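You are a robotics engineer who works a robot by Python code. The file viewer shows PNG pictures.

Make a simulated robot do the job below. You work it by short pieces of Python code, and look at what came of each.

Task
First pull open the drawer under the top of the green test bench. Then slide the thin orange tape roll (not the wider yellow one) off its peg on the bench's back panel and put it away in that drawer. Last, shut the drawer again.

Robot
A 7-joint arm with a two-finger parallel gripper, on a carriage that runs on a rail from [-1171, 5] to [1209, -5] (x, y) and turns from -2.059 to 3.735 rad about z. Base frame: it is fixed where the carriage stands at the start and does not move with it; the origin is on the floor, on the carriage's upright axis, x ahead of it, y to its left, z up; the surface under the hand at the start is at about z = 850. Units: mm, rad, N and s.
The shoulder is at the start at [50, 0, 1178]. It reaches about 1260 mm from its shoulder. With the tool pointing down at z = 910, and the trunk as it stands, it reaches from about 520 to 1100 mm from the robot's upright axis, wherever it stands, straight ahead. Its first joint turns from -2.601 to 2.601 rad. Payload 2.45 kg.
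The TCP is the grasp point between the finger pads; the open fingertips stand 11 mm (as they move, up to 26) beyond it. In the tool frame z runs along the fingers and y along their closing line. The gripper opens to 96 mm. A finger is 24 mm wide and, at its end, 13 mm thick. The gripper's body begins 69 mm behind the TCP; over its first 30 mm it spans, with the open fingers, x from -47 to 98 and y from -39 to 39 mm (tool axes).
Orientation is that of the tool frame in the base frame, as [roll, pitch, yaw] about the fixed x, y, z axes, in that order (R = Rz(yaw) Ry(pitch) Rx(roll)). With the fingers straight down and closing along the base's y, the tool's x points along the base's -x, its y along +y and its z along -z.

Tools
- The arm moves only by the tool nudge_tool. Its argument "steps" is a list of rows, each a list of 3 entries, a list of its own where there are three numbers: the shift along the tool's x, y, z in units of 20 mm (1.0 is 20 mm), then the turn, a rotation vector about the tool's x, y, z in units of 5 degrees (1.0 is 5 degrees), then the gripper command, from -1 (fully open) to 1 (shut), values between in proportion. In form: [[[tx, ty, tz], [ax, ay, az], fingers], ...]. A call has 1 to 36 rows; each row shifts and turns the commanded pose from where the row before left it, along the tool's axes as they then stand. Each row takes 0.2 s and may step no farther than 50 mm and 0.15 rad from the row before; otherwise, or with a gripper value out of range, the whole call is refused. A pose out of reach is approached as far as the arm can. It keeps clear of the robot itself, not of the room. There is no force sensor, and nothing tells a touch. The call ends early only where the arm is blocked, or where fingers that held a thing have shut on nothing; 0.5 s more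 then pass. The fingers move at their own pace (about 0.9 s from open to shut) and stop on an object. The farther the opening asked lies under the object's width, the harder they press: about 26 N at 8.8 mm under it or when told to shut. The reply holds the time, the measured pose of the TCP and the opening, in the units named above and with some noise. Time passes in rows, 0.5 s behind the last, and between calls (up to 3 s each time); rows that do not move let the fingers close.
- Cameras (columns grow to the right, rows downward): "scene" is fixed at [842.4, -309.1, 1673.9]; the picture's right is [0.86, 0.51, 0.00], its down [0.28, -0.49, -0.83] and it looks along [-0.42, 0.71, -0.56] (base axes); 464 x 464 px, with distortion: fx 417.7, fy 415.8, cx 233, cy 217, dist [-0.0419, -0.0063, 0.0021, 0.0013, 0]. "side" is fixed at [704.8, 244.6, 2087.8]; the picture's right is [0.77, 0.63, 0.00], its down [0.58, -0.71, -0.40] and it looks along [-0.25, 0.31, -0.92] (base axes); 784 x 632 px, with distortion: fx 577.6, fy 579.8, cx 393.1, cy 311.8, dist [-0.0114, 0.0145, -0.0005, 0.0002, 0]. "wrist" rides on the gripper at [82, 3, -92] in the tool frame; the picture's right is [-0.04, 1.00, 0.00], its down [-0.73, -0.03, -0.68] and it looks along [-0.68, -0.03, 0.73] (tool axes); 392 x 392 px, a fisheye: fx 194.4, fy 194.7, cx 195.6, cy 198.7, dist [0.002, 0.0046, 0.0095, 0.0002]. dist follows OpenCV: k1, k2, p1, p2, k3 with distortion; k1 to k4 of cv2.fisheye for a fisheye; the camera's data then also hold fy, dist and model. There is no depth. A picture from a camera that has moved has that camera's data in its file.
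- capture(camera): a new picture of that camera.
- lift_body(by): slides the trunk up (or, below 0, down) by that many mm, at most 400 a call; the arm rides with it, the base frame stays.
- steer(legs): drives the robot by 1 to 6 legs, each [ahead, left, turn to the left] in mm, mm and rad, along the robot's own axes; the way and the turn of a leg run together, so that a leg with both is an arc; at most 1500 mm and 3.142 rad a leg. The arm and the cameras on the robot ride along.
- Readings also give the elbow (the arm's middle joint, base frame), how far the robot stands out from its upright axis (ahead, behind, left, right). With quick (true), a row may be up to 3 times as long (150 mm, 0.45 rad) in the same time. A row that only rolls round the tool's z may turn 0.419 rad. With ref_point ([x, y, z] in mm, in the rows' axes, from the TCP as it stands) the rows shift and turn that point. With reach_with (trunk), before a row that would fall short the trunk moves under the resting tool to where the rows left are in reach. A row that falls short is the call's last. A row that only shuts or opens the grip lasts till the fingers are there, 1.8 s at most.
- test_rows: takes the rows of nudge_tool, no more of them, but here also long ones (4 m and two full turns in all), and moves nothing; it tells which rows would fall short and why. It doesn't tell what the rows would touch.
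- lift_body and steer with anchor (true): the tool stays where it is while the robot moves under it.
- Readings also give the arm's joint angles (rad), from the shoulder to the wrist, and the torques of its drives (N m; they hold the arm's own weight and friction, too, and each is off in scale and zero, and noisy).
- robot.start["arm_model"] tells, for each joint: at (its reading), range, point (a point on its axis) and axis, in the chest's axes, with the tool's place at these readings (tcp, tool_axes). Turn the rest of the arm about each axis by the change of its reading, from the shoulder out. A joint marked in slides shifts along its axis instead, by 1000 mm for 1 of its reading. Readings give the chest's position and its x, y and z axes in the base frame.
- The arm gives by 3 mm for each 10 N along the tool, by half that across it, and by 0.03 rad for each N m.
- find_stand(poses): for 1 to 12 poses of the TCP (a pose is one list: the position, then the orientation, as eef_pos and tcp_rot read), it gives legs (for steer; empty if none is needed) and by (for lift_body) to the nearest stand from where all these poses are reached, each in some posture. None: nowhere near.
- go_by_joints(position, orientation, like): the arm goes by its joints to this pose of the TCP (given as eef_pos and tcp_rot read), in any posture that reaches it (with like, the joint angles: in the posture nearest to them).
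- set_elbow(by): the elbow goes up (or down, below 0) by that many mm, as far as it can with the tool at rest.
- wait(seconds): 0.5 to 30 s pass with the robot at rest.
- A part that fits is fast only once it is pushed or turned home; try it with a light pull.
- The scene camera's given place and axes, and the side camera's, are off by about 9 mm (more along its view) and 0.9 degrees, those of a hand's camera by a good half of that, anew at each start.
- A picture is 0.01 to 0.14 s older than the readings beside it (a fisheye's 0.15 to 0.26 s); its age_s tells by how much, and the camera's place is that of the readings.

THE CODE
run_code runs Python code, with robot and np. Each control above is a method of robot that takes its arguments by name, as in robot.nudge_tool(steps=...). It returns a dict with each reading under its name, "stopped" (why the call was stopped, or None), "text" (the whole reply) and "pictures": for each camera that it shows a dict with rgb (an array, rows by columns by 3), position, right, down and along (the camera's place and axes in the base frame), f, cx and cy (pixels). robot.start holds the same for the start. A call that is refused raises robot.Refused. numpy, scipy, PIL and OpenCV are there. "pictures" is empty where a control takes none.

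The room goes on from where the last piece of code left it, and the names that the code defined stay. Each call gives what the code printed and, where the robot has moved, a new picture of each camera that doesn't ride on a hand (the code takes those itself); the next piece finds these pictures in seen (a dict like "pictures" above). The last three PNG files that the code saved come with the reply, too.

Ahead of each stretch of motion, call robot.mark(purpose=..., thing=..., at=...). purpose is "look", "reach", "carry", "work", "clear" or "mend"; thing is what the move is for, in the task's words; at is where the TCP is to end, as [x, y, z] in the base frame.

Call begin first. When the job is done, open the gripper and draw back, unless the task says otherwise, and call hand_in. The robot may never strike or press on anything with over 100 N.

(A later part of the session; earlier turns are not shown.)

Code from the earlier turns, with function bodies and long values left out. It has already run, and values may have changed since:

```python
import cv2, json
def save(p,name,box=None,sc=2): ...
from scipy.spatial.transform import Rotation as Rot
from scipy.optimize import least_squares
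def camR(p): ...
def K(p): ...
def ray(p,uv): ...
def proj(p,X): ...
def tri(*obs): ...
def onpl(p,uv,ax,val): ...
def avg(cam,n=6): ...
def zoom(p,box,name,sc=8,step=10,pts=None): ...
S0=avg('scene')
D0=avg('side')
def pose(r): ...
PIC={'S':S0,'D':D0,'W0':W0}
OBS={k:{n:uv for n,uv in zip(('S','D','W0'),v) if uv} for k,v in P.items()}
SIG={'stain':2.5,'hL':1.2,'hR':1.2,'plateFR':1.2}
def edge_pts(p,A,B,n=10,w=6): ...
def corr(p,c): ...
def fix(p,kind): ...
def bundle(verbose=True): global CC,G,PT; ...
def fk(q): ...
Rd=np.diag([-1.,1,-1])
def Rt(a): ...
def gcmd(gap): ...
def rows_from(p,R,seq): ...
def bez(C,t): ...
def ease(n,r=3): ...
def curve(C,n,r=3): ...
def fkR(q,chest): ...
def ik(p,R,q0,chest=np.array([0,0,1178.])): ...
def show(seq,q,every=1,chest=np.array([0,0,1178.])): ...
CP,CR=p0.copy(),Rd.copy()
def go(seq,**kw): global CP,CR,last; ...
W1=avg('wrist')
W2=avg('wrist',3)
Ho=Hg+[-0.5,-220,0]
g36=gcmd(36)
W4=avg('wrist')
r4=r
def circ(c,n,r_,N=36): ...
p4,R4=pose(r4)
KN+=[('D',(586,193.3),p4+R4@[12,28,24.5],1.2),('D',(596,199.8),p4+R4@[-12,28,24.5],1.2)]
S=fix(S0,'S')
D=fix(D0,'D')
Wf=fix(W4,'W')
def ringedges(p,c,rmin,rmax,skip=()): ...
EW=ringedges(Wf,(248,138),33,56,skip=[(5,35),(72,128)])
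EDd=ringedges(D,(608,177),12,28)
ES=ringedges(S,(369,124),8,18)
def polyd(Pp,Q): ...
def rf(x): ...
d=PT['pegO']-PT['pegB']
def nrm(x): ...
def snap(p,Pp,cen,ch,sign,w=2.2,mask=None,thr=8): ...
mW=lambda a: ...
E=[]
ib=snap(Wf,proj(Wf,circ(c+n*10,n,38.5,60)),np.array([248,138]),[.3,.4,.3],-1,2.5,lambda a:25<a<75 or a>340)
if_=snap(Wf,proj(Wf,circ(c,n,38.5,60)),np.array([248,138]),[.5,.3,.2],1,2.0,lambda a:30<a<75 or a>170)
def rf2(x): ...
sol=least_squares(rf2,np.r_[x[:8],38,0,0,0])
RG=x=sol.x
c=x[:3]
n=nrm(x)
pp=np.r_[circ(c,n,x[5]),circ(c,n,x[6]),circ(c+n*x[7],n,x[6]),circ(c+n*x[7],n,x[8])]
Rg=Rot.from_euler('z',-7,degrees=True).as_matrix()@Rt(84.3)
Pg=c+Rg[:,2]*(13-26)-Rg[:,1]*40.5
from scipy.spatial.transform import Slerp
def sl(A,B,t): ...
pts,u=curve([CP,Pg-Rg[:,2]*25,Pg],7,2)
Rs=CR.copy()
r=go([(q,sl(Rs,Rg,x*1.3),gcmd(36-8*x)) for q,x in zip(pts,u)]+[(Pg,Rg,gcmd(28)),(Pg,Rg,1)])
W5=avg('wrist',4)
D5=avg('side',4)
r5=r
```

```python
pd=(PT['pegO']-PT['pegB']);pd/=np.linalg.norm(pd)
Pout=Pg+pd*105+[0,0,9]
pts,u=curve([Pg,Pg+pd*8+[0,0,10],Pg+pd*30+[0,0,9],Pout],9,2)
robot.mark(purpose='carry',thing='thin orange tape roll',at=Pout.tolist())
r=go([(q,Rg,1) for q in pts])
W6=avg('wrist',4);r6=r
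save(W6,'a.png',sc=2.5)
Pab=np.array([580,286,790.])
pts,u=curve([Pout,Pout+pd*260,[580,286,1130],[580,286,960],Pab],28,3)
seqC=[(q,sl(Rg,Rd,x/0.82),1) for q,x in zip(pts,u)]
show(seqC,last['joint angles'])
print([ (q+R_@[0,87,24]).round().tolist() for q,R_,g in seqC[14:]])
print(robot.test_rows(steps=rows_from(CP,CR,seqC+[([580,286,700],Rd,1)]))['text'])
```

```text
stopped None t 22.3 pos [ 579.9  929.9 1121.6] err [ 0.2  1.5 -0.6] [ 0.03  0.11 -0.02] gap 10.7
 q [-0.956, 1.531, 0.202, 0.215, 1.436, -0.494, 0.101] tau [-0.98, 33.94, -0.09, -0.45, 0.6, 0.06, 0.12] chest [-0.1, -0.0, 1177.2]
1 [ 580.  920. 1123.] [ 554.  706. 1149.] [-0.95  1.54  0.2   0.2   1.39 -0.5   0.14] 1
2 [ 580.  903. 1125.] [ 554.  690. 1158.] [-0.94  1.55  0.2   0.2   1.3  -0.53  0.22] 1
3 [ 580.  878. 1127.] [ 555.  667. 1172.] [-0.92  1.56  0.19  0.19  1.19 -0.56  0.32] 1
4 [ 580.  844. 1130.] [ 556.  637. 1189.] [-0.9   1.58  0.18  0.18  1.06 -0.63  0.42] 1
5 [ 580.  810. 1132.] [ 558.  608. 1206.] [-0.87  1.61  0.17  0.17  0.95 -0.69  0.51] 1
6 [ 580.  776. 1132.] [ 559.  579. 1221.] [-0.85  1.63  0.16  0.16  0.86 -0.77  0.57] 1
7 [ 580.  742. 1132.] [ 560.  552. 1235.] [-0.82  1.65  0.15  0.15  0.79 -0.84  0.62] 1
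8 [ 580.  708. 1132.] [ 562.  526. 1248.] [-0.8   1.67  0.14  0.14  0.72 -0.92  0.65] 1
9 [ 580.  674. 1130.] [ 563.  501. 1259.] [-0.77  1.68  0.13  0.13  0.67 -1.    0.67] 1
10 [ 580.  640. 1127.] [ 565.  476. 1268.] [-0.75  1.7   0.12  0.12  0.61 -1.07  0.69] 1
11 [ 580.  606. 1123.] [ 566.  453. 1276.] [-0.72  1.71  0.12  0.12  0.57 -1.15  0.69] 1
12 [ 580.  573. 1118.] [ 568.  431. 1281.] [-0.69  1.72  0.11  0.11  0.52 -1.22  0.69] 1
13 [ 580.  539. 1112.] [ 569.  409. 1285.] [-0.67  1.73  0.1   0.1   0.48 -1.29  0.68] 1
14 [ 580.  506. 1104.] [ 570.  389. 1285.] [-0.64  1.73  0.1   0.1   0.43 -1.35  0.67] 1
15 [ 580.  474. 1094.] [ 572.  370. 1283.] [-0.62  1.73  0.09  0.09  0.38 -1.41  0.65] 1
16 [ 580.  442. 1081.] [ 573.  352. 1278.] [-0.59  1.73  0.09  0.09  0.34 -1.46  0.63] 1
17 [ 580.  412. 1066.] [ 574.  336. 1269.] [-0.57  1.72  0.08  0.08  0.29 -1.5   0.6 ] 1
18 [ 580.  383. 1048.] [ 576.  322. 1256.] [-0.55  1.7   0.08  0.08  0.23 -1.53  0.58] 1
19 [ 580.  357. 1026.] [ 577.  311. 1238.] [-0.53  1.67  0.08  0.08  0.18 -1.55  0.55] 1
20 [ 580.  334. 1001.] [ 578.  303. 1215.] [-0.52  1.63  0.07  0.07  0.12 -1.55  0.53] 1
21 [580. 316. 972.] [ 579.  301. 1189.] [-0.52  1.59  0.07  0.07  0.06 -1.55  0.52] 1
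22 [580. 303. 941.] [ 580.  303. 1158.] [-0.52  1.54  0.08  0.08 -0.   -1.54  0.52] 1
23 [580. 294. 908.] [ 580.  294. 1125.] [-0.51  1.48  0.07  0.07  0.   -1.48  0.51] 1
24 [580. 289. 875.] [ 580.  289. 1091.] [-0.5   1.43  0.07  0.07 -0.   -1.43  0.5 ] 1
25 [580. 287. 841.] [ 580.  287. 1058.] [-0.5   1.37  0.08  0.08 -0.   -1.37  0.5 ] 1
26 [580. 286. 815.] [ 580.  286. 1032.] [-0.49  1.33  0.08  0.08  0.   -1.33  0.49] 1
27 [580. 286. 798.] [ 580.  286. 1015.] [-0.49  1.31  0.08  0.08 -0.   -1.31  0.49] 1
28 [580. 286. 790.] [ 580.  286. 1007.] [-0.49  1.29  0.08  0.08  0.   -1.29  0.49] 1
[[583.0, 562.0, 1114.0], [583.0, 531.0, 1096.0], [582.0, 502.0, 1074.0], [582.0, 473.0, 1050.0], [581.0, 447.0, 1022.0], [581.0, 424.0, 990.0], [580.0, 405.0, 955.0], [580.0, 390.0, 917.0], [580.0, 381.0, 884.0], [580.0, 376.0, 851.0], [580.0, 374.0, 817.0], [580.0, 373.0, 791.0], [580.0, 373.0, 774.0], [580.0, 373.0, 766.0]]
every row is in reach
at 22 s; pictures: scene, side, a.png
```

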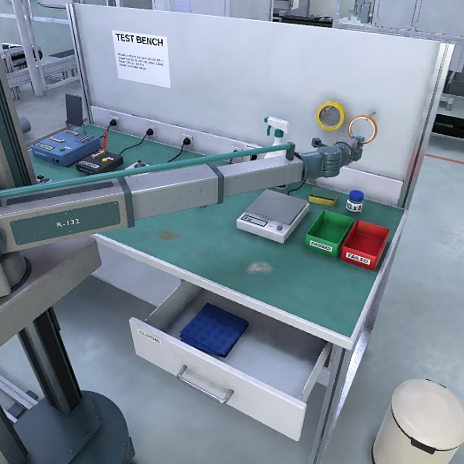

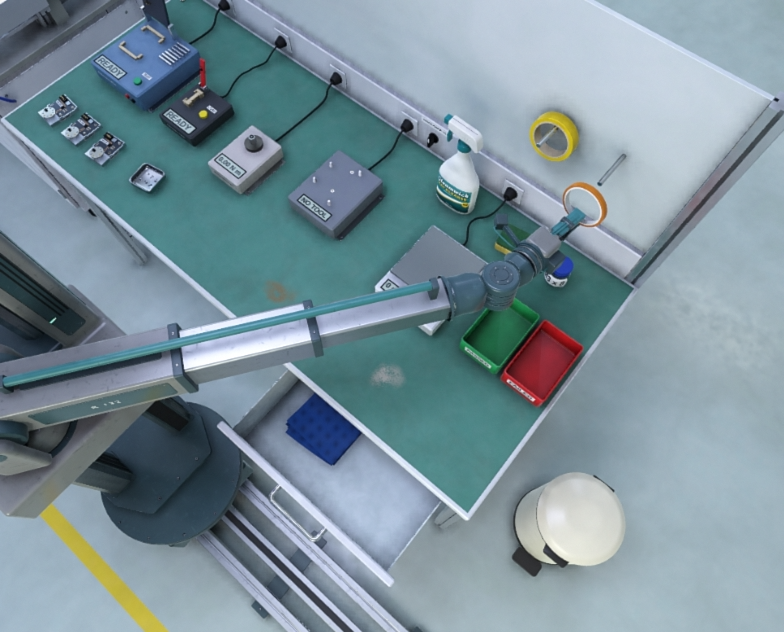

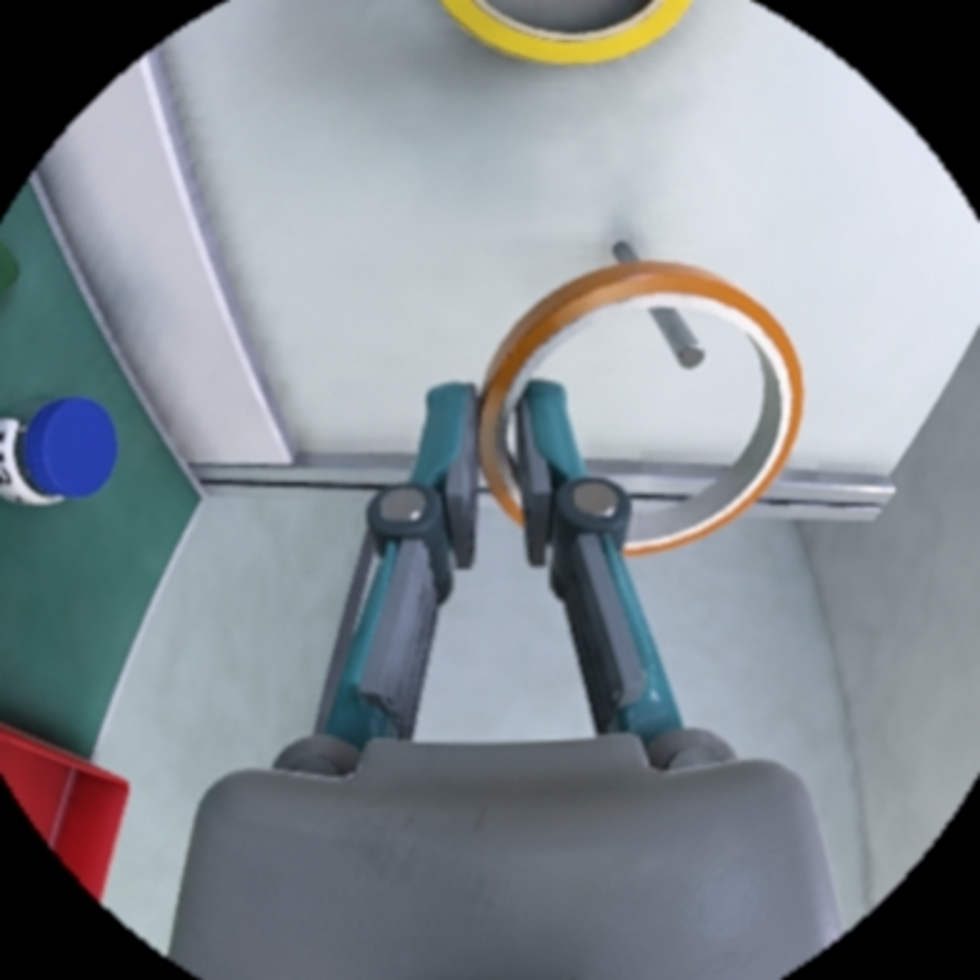

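```python
Pab=np.array([580,284,730.])
pts,u=curve([Pout,Pout+pd*240,[580,284,1110],[580,282,960],Pab],28,3)
seqC=[(q,sl(Rg,Rd,x/0.78),1) for q,x in zip(pts,u)]
print([ (q+R_@[0,87,24]).round().tolist() for q,R_,g in seqC[16:]])
robot.mark(purpose='carry',thing='thin orange tape roll',at=[580,284,700])
r=go(seqC)
W7=avg('wrist');S7=avg('scene');D7=avg('side');r7=r
save(W7,'a.png',sc=2.5);zoom(S7,(170,260,350,430),'b.png',6);zoom(D7,(270,390,470,590),'c.png',5)
```

```text
[[582.0, 479.0, 1040.0], [581.0, 452.0, 1011.0], [581.0, 427.0, 978.0], [581.0, 406.0, 941.0], [580.0, 391.0, 901.0], [580.0, 381.0, 867.0], [580.0, 375.0, 831.0], [580.0, 372.0, 796.0], [580.0, 371.0, 760.0], [580.0, 371.0, 733.0], [580.0, 371.0, 715.0], [580.0, 371.0, 706.0]]
stopped None t 28.5 pos [582.8 284.4 730. ] err [2.8 0.4 0. ] [-0.26  0.   -0.03] gap 10.7
 q [-0.492, 1.204, 0.089, 0.098, -0.003, -1.204, 0.494] tau [-0.83, 22.33, -13.35, -8.95, -0.07, -0.02, 0.09] chest [-0.1, -0.0, 1177.2]
at 29 s; pictures: scene, side, a.png, b.png, c.png
```

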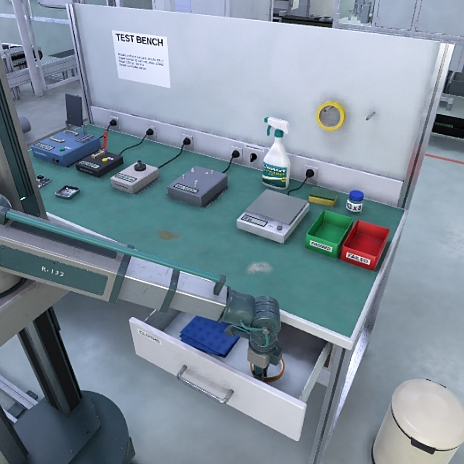

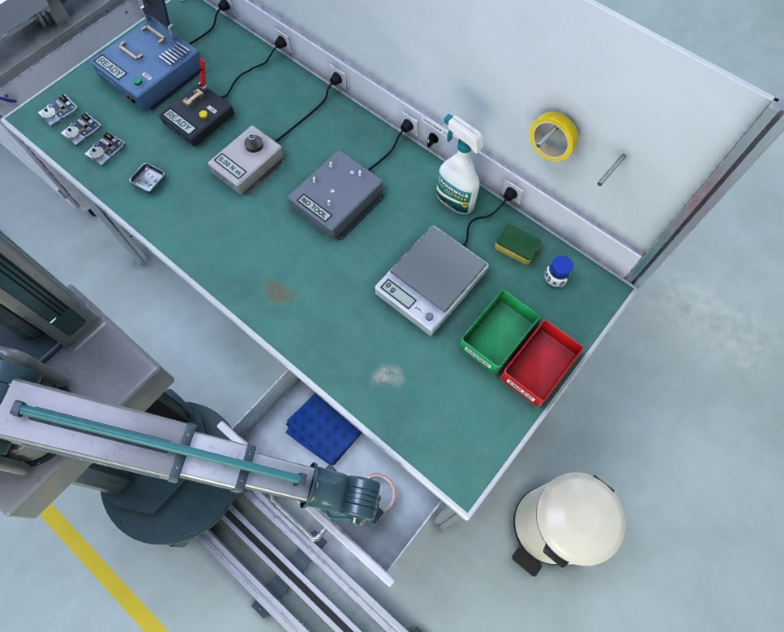

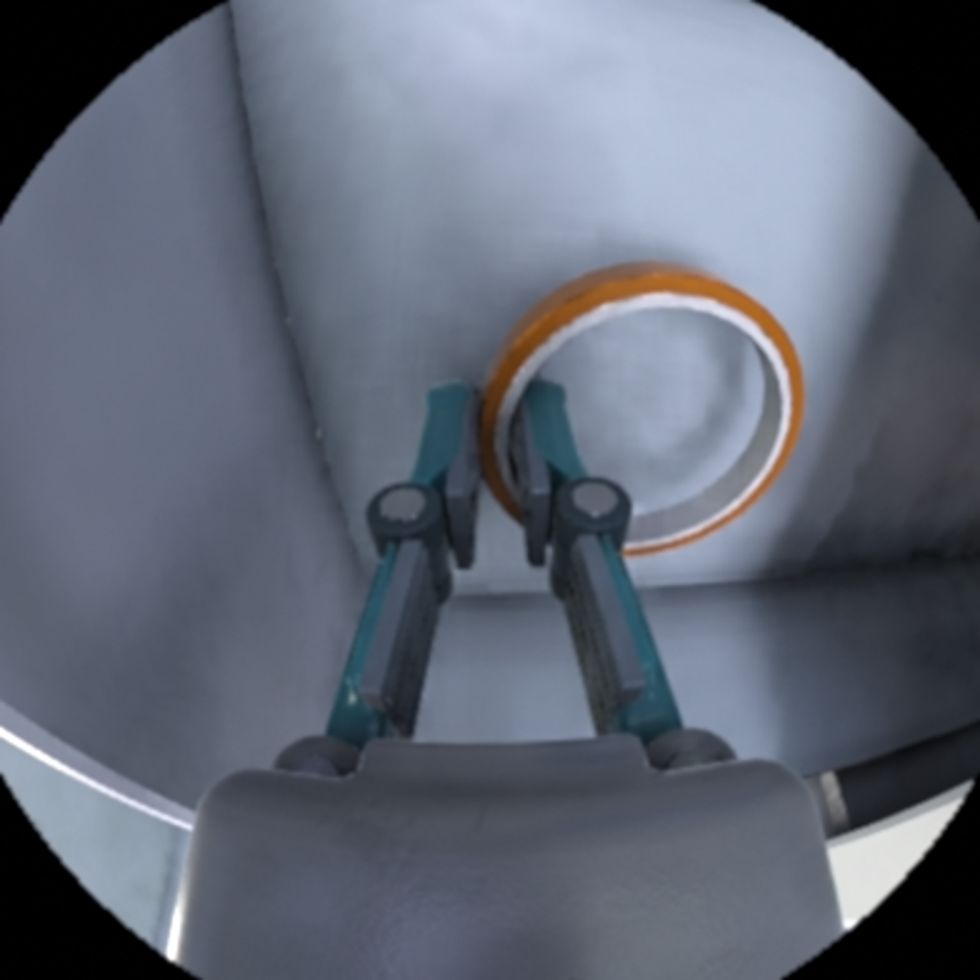

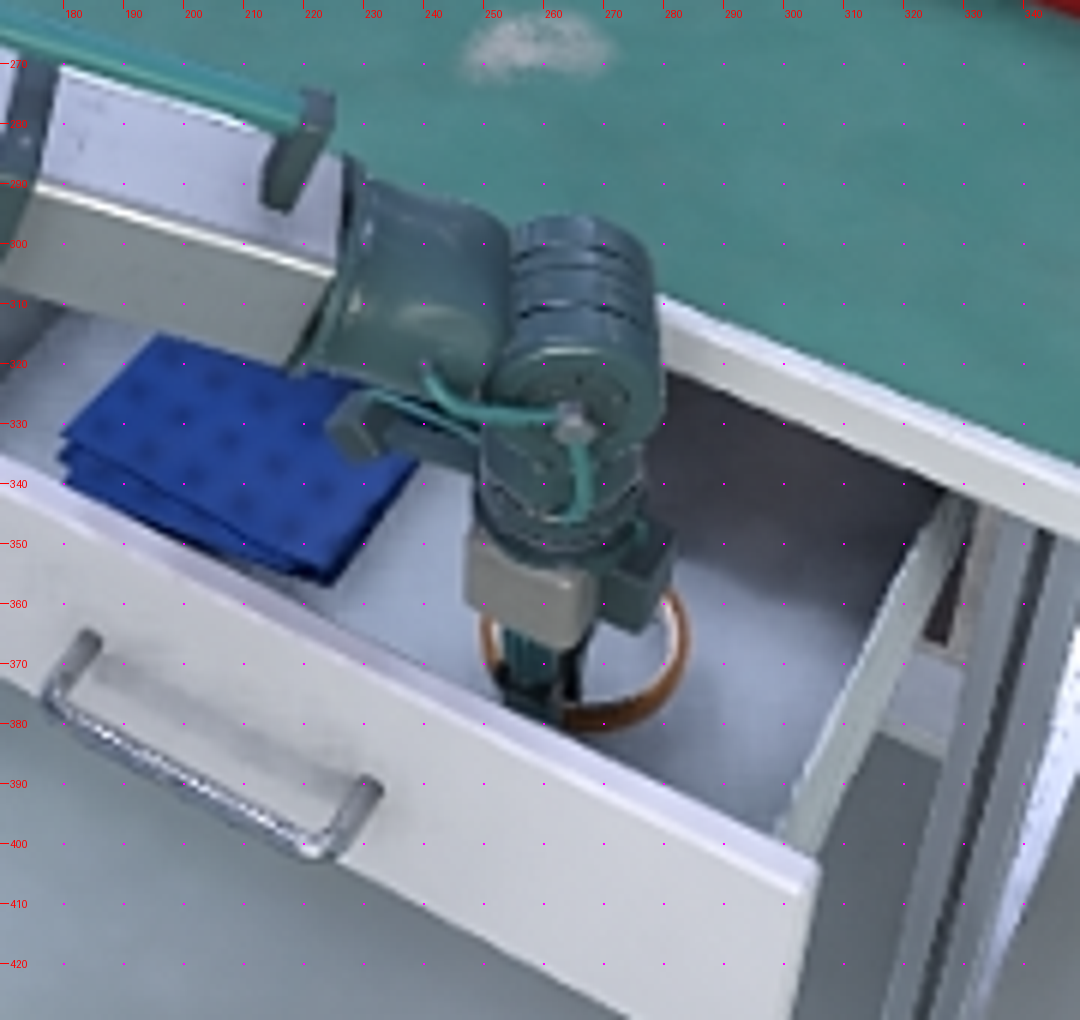

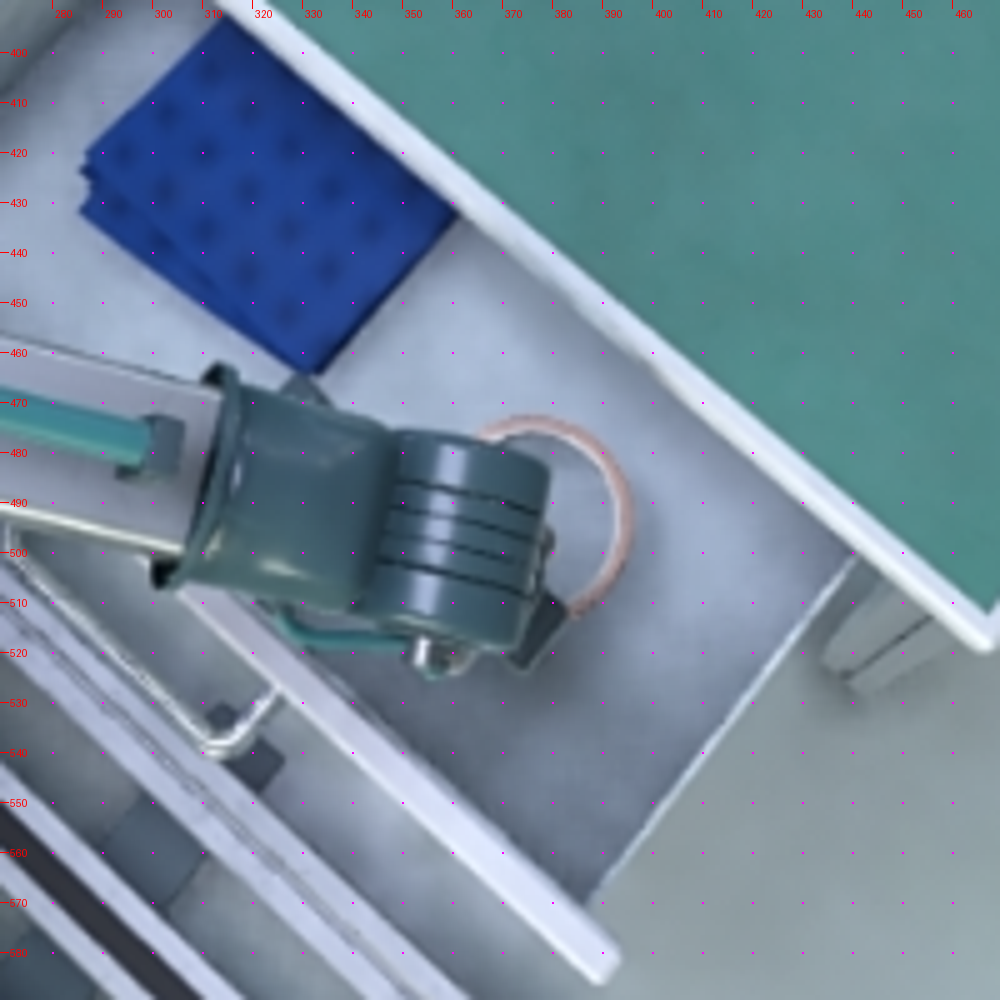

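```python
Wf=fix(W7,'W');print(Wf['position'])
print('wall top',[onpl(D,uv,2,779) for uv in[(390,566),(439,502)]], tri((S,(306,403.5)),(D,(393.8,580))))
print([onpl(Wf,uv,0,702) for uv in[(205,237.3),(280,233.6)]])
print([onpl(Wf,uv,1,216) for uv in[(96,30),(115.3,127.5),(127.3,173)]])
print('wall top from wrist',onpl(Wf,(350,302.5),0,702))
print([onpl(S,uv,0,244.5) for uv in[(201,288.3),(186,305),(163,330)]])
p7,R7=pose(r7);p5,R5=pose(r5);print('ring in tool',R5.T@(c-p5))
```

```text
[506.52460127 285.53034362 816.39282135]
wall top [array([703.2, 229.1, 779. ]), array([703.3, 394.4, 779. ])] (array([726.4, 214.6, 805.5]), [0.7, 0.7])
[array([702. , 288.5, 676.7]), array([702. , 385.9, 676.8])]
[array([478.7, 216. , 670.6]), array([559.5, 216. , 670.8]), array([605.9, 216. , 671.9])]
wall top from wrist [702.  451.6 784.5]
[array([244.5, 511.8, 672.3]), array([244.5, 424.1, 672. ]), array([244.5, 303.6, 673.9])]
ring in tool [-0.03720779 39.33109334 13.67809669]
at 29 s; pictures: none, as the robot has not moved
```

```python
Pl=np.array([580,284,699.5])
pts,u=curve([CP,Pl],5,2)
robot.mark(purpose='carry',thing='thin orange tape roll',at=Pl.tolist())
r=go([(q,Rd,1) for q in pts])
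W8=avg('wrist',4);r8=r
save(W8,'a.png',sc=2.5)
```

```text
stopped None t 29.9 pos [580.2 284.1 701.5] err [0.2 0.1 2. ] [-0.15 -0.06 -0.03] gap 10.7
 q [-0.492, 1.162, 0.094, 0.103, -0.003, -1.162, 0.494] tau [-1.24, 19.29, -14.1, -9.57, 0.11, -0.12, 0.1] chest [-0.2, -0.1, 1177.3]
at 30 s; pictures: scene, side, a.png
```

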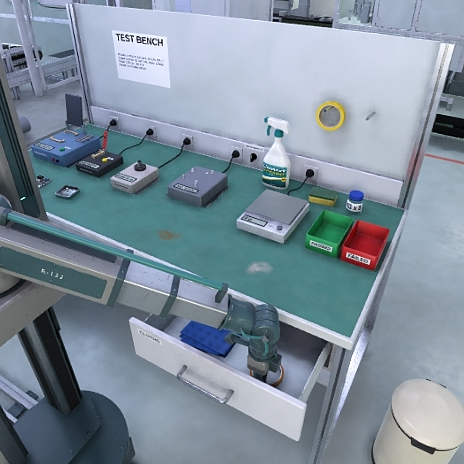

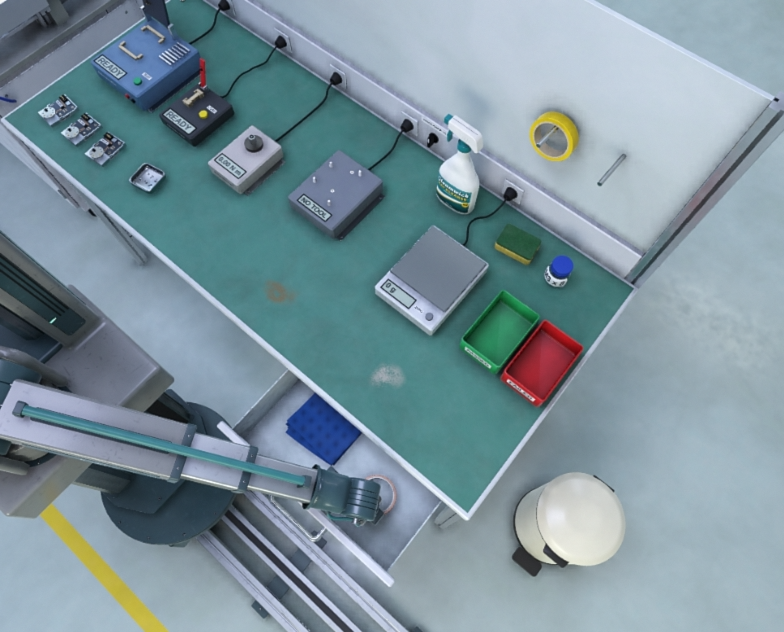

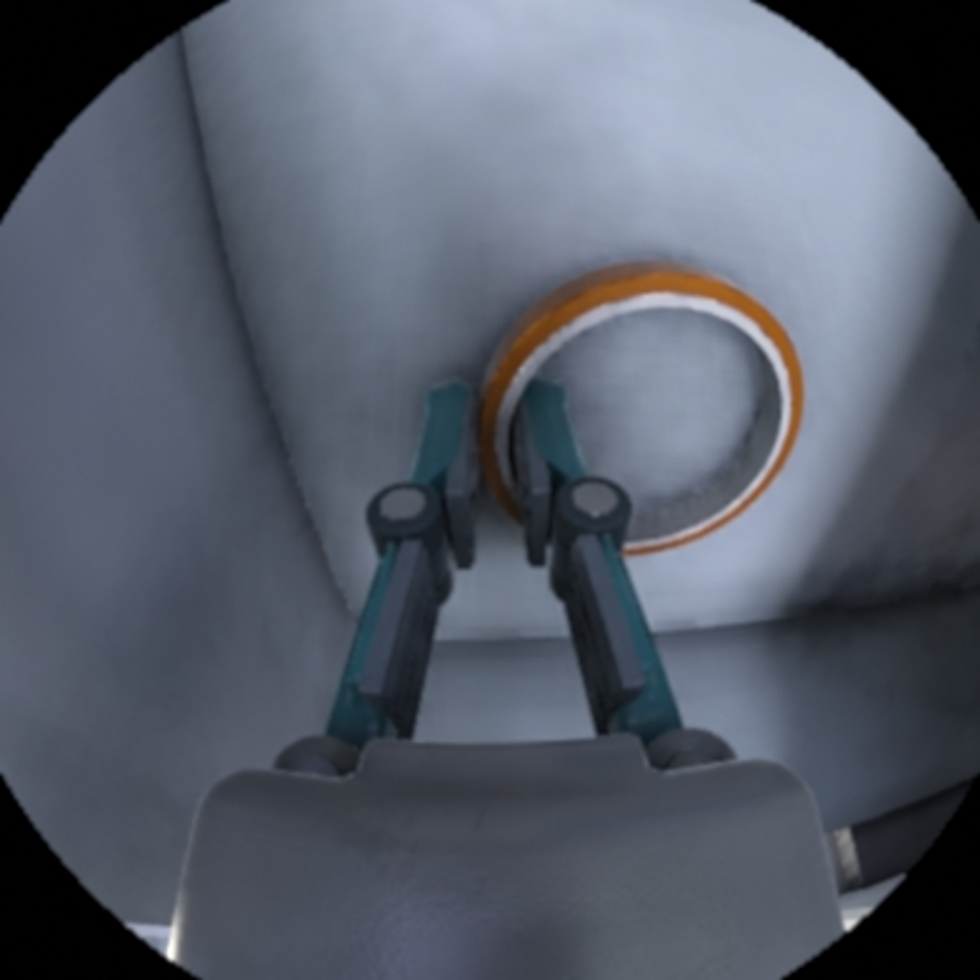

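```python
Wa,Wb=fix(W7,'W'),fix(W8,'W')
for z in(668,672,676,680):
    print(z,onpl(Wa,(205,237.3),2,z)[0],onpl(Wb,(205,255.8),2,z)[0],'|',onpl(Wa,(96,30),2,z)[1],onpl(Wb,(75.5,32),2,z)[1])
g30=gcmd(30)
Pup=np.array([580,284,790.])
seqD=[(Pl,Rd,g30)]+[(Pl+[0,0,d],Rd,g30) for d in(8,26,56,90.5)]
Hg2=Ho+[0,1,0]
B1=Hg2-Rt(75)[:,2]*42
pts,u=curve([Pup,Pup+[0,0,150],[515,105,940],[478,100,790],B1],15,0)
seqE=[(q,Rt(75*min(1,x/.9)),gcmd(30+6*min(1,x*3))) for q,x in zip(pts,u)]
seqE+=[(Hg2-Rt(75)[:,2]*d,Rt(75),g36) for d in(30,16,6,0)]
show(seqD+seqE,last['joint angles'])
# clearance of the hand from drawer front and bar
def handpts():
    Q=[]
    for y in(-1,1):
        for z,h in((26,18),(26,31),(0,18),(-20,18),(-20,42),(-69,39),(-100,39),(-130,42),(-170,45)): Q.append([0,y*h,z])
    return np.array(Q,float)
for q,R_,g in seqE:
    X=q+handpts()@R_.T
    dy=np.maximum(np.maximum(201-X[:,1],X[:,1]-217),0);dz=np.maximum(X[:,2]-807,0)
    print(round(np.hypot(dy,dz).min()),round(np.hypot(X[:,1]-161,X[:,2]-735).min()-6),end=' | ')
print(robot.test_rows(steps=rows_from(CP,CR,seqD+seqE))['text'])
```

```text
668 714.1 713.5 | 214.8 215.0
672 708.5 706.5 | 216.7 217.3
676 702.9 699.6 | 218.6 219.7
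680 697.3 692.7 | 220.5 222.1
1 [580. 284. 700.] [580. 284. 916.] [-0.49  1.16  0.1   0.1   0.   -1.16  0.49] 0.38
2 [580. 284. 708.] [580. 284. 924.] [-0.49  1.17  0.1   0.1  -0.   -1.17  0.49] 0.38
3 [580. 284. 726.] [580. 284. 942.] [-0.49  1.2   0.09  0.09 -0.   -1.2   0.49] 0.38
4 [580. 284. 756.] [580. 284. 972.] [-0.49  1.24  0.09  0.09 -0.   -1.24  0.49] 0.38
5 [580. 284. 790.] [ 580.  284. 1007.] [-0.49  1.29  0.08  0.08  0.   -1.29  0.49] 0.38
6 [579. 282. 814.] [ 579.  261. 1030.] [-0.46  1.32  0.07  0.07  0.09 -1.28  0.43] 0.35
7 [577. 276. 837.] [ 577.  234. 1050.] [-0.42  1.35  0.07  0.07  0.19 -1.28  0.37] 0.33
8 [573. 265. 858.] [ 573.  203. 1066.] [-0.37  1.37  0.06  0.06  0.28 -1.28  0.3 ] 0.3
9 [567. 250. 876.] [ 567.  168. 1076.] [-0.31  1.39  0.05  0.05  0.38 -1.28  0.22] 0.28
10 [558. 231. 888.] [ 558.  130. 1079.] [-0.25  1.39  0.04  0.04  0.49 -1.29  0.13] 0.25
11 [549. 209. 893.] [ 549.   90. 1074.] [-0.18  1.37  0.03  0.03  0.6  -1.3   0.04] 0.25
12 [538. 188. 892.] [ 538.   52. 1061.] [-0.11  1.34  0.02  0.02  0.7  -1.32 -0.07] 0.25
13 [527. 167. 885.] [ 527.   16. 1040.] [-0.03  1.29  0.02  0.02  0.8  -1.35 -0.18] 0.25
14 [517. 150. 873.] [ 517.  -16. 1012.] [ 0.04  1.23  0.02  0.02  0.89 -1.38 -0.29] 0.25
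15 [507. 135. 856.] [507. -44. 979.] [ 0.1   1.16  0.02  0.02  0.98 -1.42 -0.39] 0.25
16 [498. 124. 837.] [498. -66. 941.] [ 0.15  1.09  0.03  0.03  1.06 -1.46 -0.49] 0.25
17 [490. 117. 815.] [490. -82. 901.] [ 0.18  1.02  0.03  0.03  1.13 -1.51 -0.58] 0.25
18 [483. 113. 792.] [483. -93. 858.] [ 0.21  0.95  0.04  0.04  1.2  -1.55 -0.66] 0.25
19 [477. 114. 769.] [477. -95. 825.] [ 0.22  0.89  0.05  0.05  1.23 -1.57 -0.71] 0.25
20 [473. 120. 746.] [473. -89. 802.] [ 0.21  0.85  0.06  0.06  1.24 -1.55 -0.74] 0.25
21 [473. 132. 743.] [473. -78. 799.] [ 0.18  0.85  0.06  0.06  1.26 -1.53 -0.74] 0.25
22 [473. 145. 739.] [473. -64. 795.] [ 0.15  0.84  0.06  0.06  1.28 -1.51 -0.74] 0.25
23 [473. 155. 737.] [473. -54. 793.] [ 0.13  0.84  0.06  0.06  1.29 -1.49 -0.74] 0.25
24 [473. 161. 735.] [473. -49. 791.] [ 0.11  0.83  0.06  0.06  1.3  -1.48 -0.74] 0.25
31 99 | 34 108 | 31 116 | 36 120 | 43 122 | 48 119 | 50 113 | 53 104 | 56 92 | 58 78 | 56 62 | 55 47 | 54 32 | 54 22 | 48 18 | 36 12 | 23 14 | 13 13 | 7 12 | every row is in reach
at 30 s; pictures: scene, side
```

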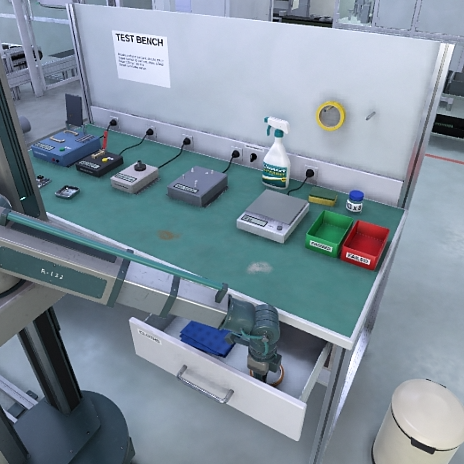

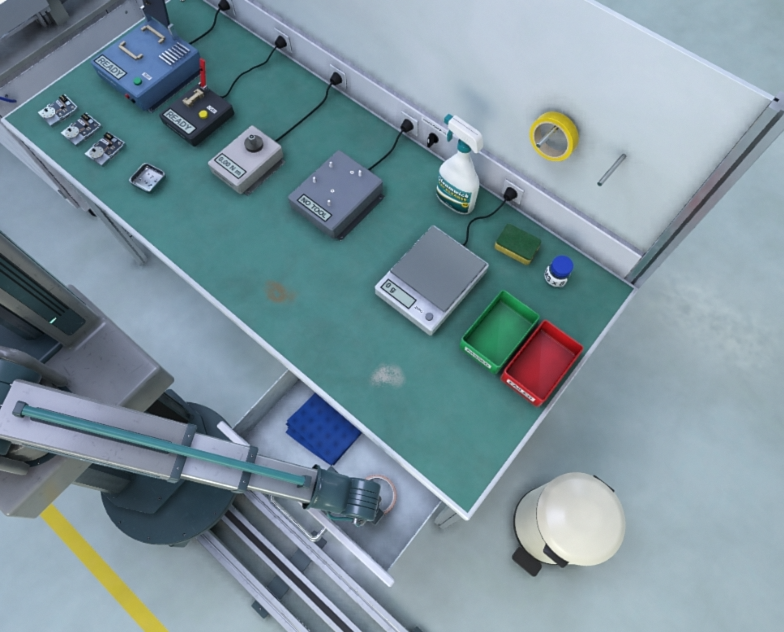

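```python
W8=avg('wrist',8);Wb=fix(W8,'W')
print(W7['position'],W8['position'],W7['along'],W8['along'])
def darkline(p,rows,c0,c1):
    g=cv2.GaussianBlur(p['rgb'].astype(np.float32).mean(2),(0,0),.7);out=[]
    for v in rows:
        u0=int(np.interp(v,c0,c1));seg=g[v,u0-5:u0+6];i=seg[1:-1].argmin()+1;a,b,c_=seg[i-1:i+2]
        out.append((u0-5+i+.5*(a-c_)/(a-2*b+c_),v))
    return out
La=darkline(W7,range(10,130,10),[0,60,127],[92,100,115]);Lb=darkline(W8,range(20,160,10),[12,80,160],[72,85,107])
for z in(666,670,674,678):
    print(z,np.mean([onpl(Wa,u,2,z)[1] for u in La]).round(2),np.mean([onpl(Wb,u,2,z)[1] for u in Lb]).round(2))
zoom(W8,(150,90,340,270),'a.png',6)
```

```text
[501.1 287.5 820.7] [500.  287.8 792.3] [ 0.6781 -0.029  -0.7345] [ 0.6798 -0.0302 -0.7328]
666 212.39 212.47
670 214.34 214.86
674 216.28 217.27
678 218.23 219.68
at 30 s; pictures: a.png
```

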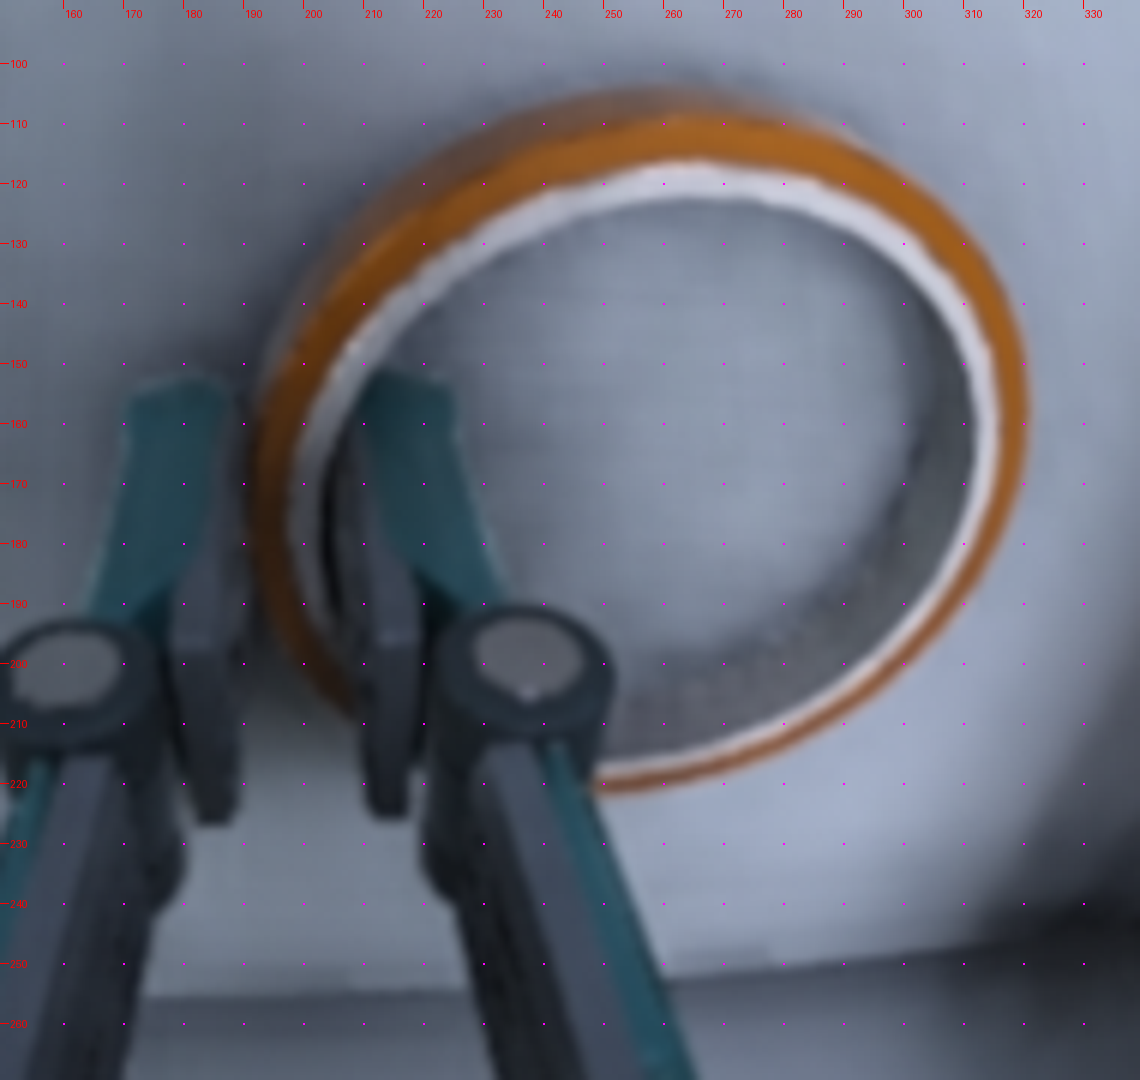

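```python
Pl2=Pl-[0,0,3]
seqD=[(Pl2,Rd,1),(Pl2,Rd,g30)]+[(Pl+[0,0,d],Rd,g30) for d in(6,24,55,90.5)]
robot.mark(purpose='clear',thing='thin orange tape roll',at=Pup.tolist())
r=go(seqD)
W9=avg('wrist',2);save(W9,'a.png',sc=2)
im=W9['rgb'].astype(int);m=(im[:,:,0]-im[:,:,2]>50);ys,xs=np.nonzero(m);print('ring box',xs.min(),xs.max(),ys.min(),ys.max())
ok=not r['stopped'] and xs.max()-xs.min()<100
if ok:
    robot.mark(purpose='reach',thing='drawer handle',at=Hg2.tolist())
    r=go(seqE+[(Hg2,Rt(75),1)])
    W10=avg('wrist',3);save(W10,'b.png',sc=2)
    D10=avg('side',3);zoom(D10,(200,350,470,620),'c.png',4)
```

```text
stopped None t 31.9 pos [581.7 285.7 788.5] err [ 1.7  1.7 -1.5] [-0.15 -0.06 -0.03] gap 29.6
 q [-0.492, 1.292, 0.079, 0.087, -0.002, -1.292, 0.494] tau [-0.93, 22.86, -9.82, -7.08, -0.12, -0.12, 0.11] chest [-0.1, -0.0, 1177.2]
ring box 193 279 83 162
stopped None t 37.0 pos [473.7 162.  736.4] err [0.7 1.4 1.4] [ 0.21 -0.06 -0.03] gap 11.1
 q [0.112, 0.834, 0.054, 0.061, 1.307, -1.477, -0.738] tau [-0.53, 12.92, -22.39, -14.66, -0.25, -0.23, 0.17] chest [-0.3, -0.0, 1177.3]
at 37 s; pictures: scene, side, a.png, b.png, c.png
```

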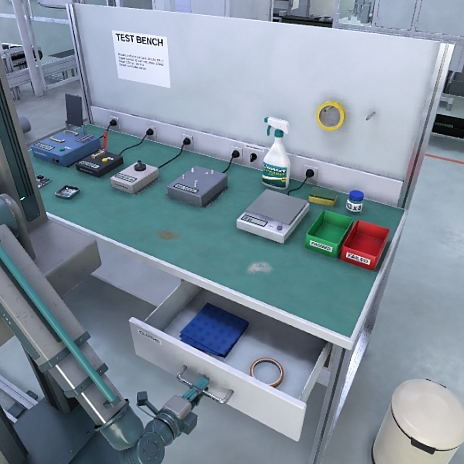

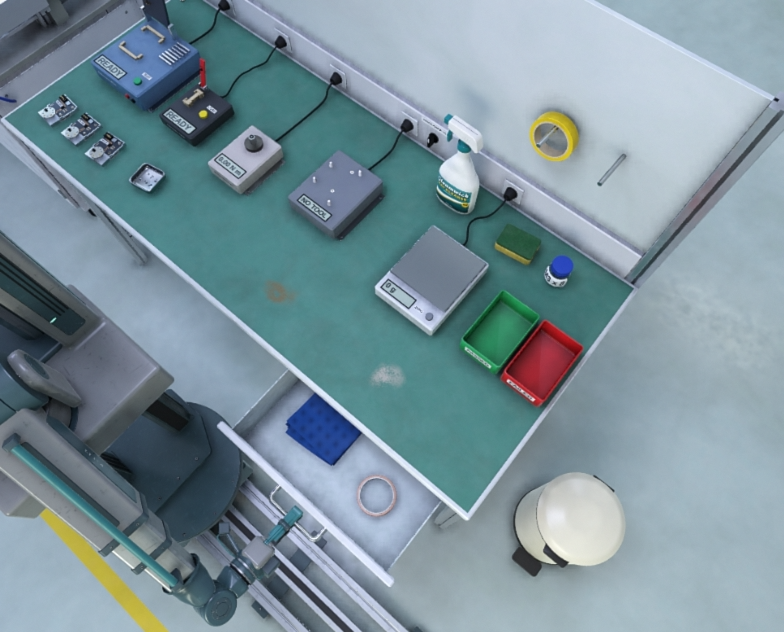

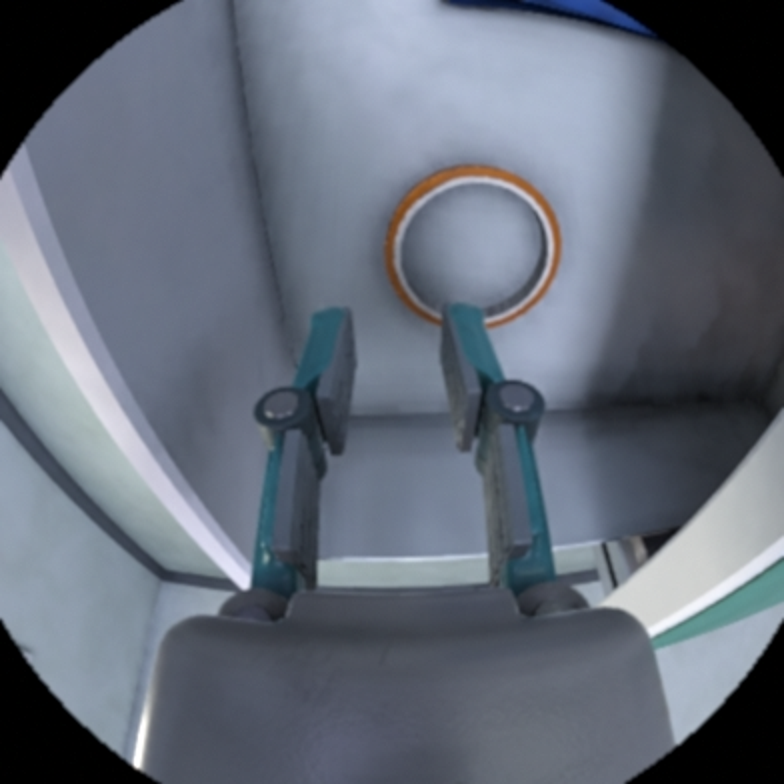

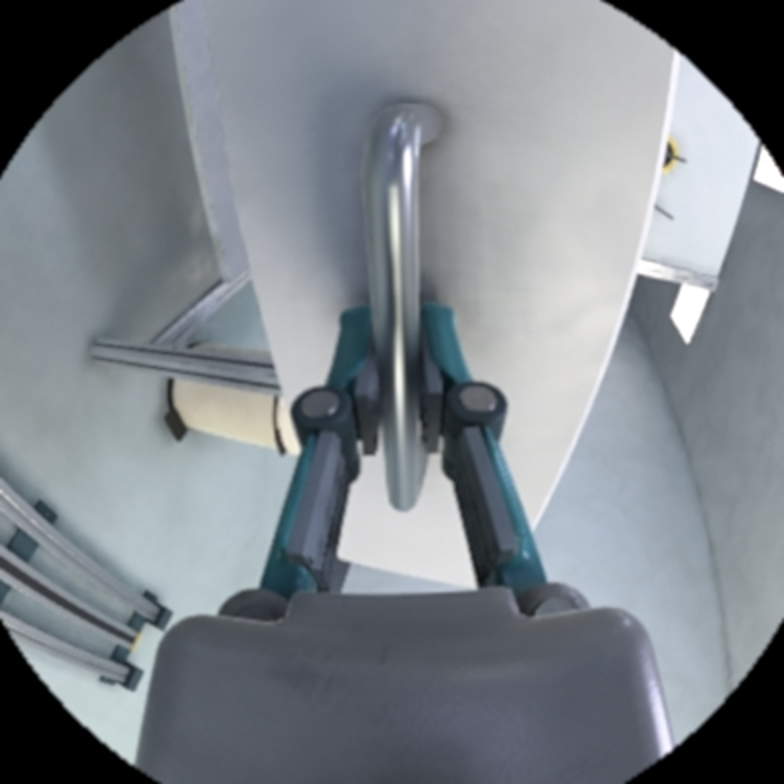

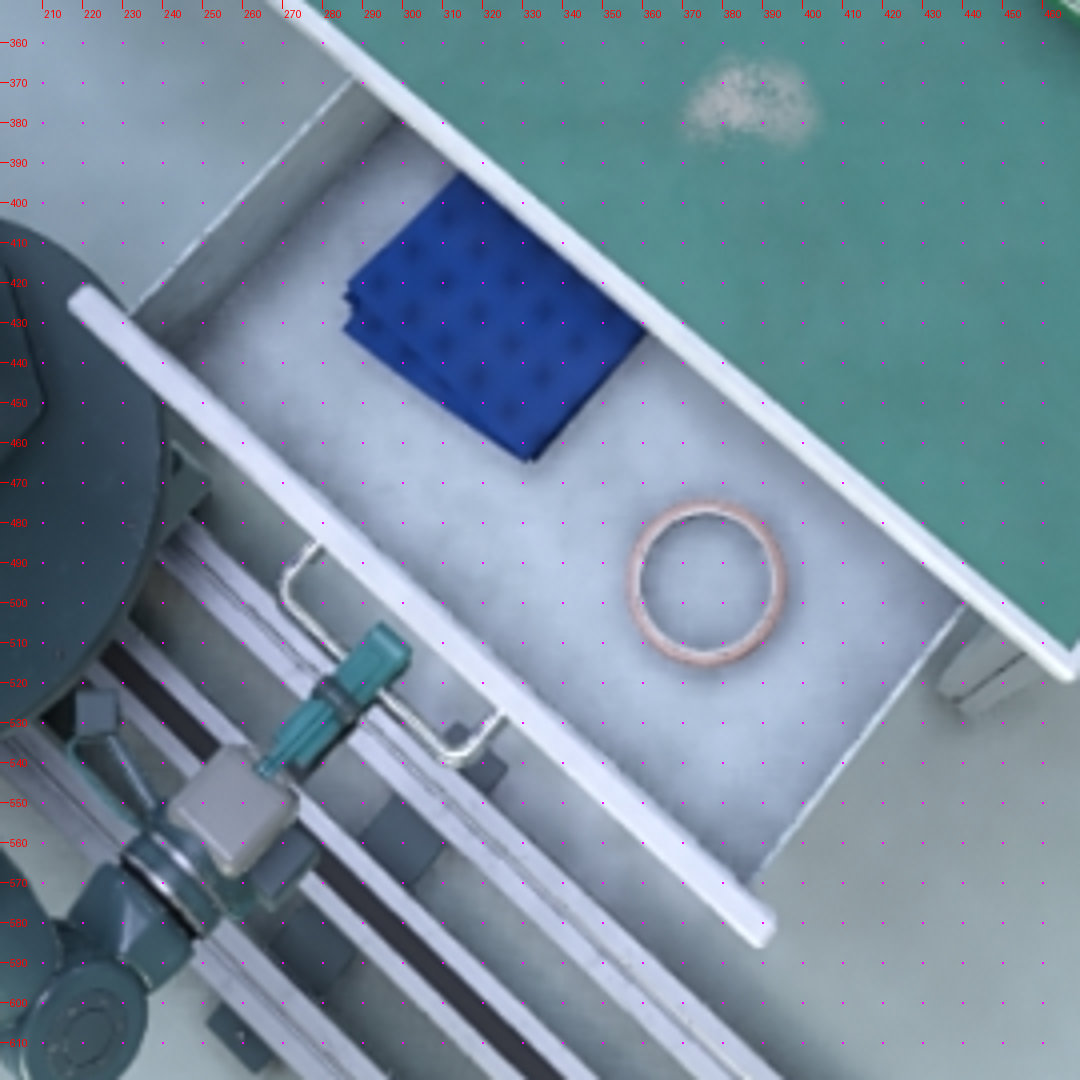

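```python
Hc=np.array([473.8,384.5,735.3])
pts,u=curve([CP,Hc],17,4)
robot.mark(purpose='work',thing='drawer',at=Hc.tolist())
r=go([(q,Rt(75),1) for q in pts])
S11=avg('scene',4);D11=avg('side',4);W11=avg('wrist',3)
def pair(a,b,box,name,sc):
    x0,y0,x1,y1=box;save(np.hstack([a['rgb'][y0:y1,x0:x1],b['rgb'][y0:y1,x0:x1]]),name,sc=sc)
pair(D0,D11,(325,405,400,475),'a.png',8);pair(S0,S11,(170,270,350,390),'b.png',4);pair(W2,W11,(0,0,392,392),'c.png',1.8)
def shift(a,b,box,m=4):
    x0,y0,x1,y1=box;f=lambda p,e:cv2.resize(p['rgb'][y0-e:y1+e,x0-e:x1+e].astype(np.float32).mean(2),None,fx=8,fy=8,interpolation=cv2.INTER_CUBIC)
    R_=cv2.matchTemplate(f(b,m),f(a,0),cv2.TM_CCOEFF_NORMED);_,v,_,l=cv2.minMaxLoc(R_);return np.array(l)/8-m,round(v,2)
print(shift(D0,D11,(331,417,343,430)),shift(D0,D11,(372,455,385,465)),shift(S0,S11,(258,326,274,342)))
```

```text
stopped None t 40.8 pos [474.2 381.8 736.6] err [ 0.4 -2.7  1.3] [ 0.15 -0.12 -0.43] gap 11.1
 q [-0.389, 0.869, 0.066, 0.073, 1.62, -1.103, -0.663] tau [-3.39, 16.12, -19.07, -11.89, 0.54, -0.59, 0.11] chest [-0.5, -0.8, 1177.5]
(array([ 0.125, -0.125]), 0.94) (array([0., 0.]), 0.99) (array([0., 0.]), 0.98)
at 41 s; pictures: scene, side, a.png, b.png, c.png
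```

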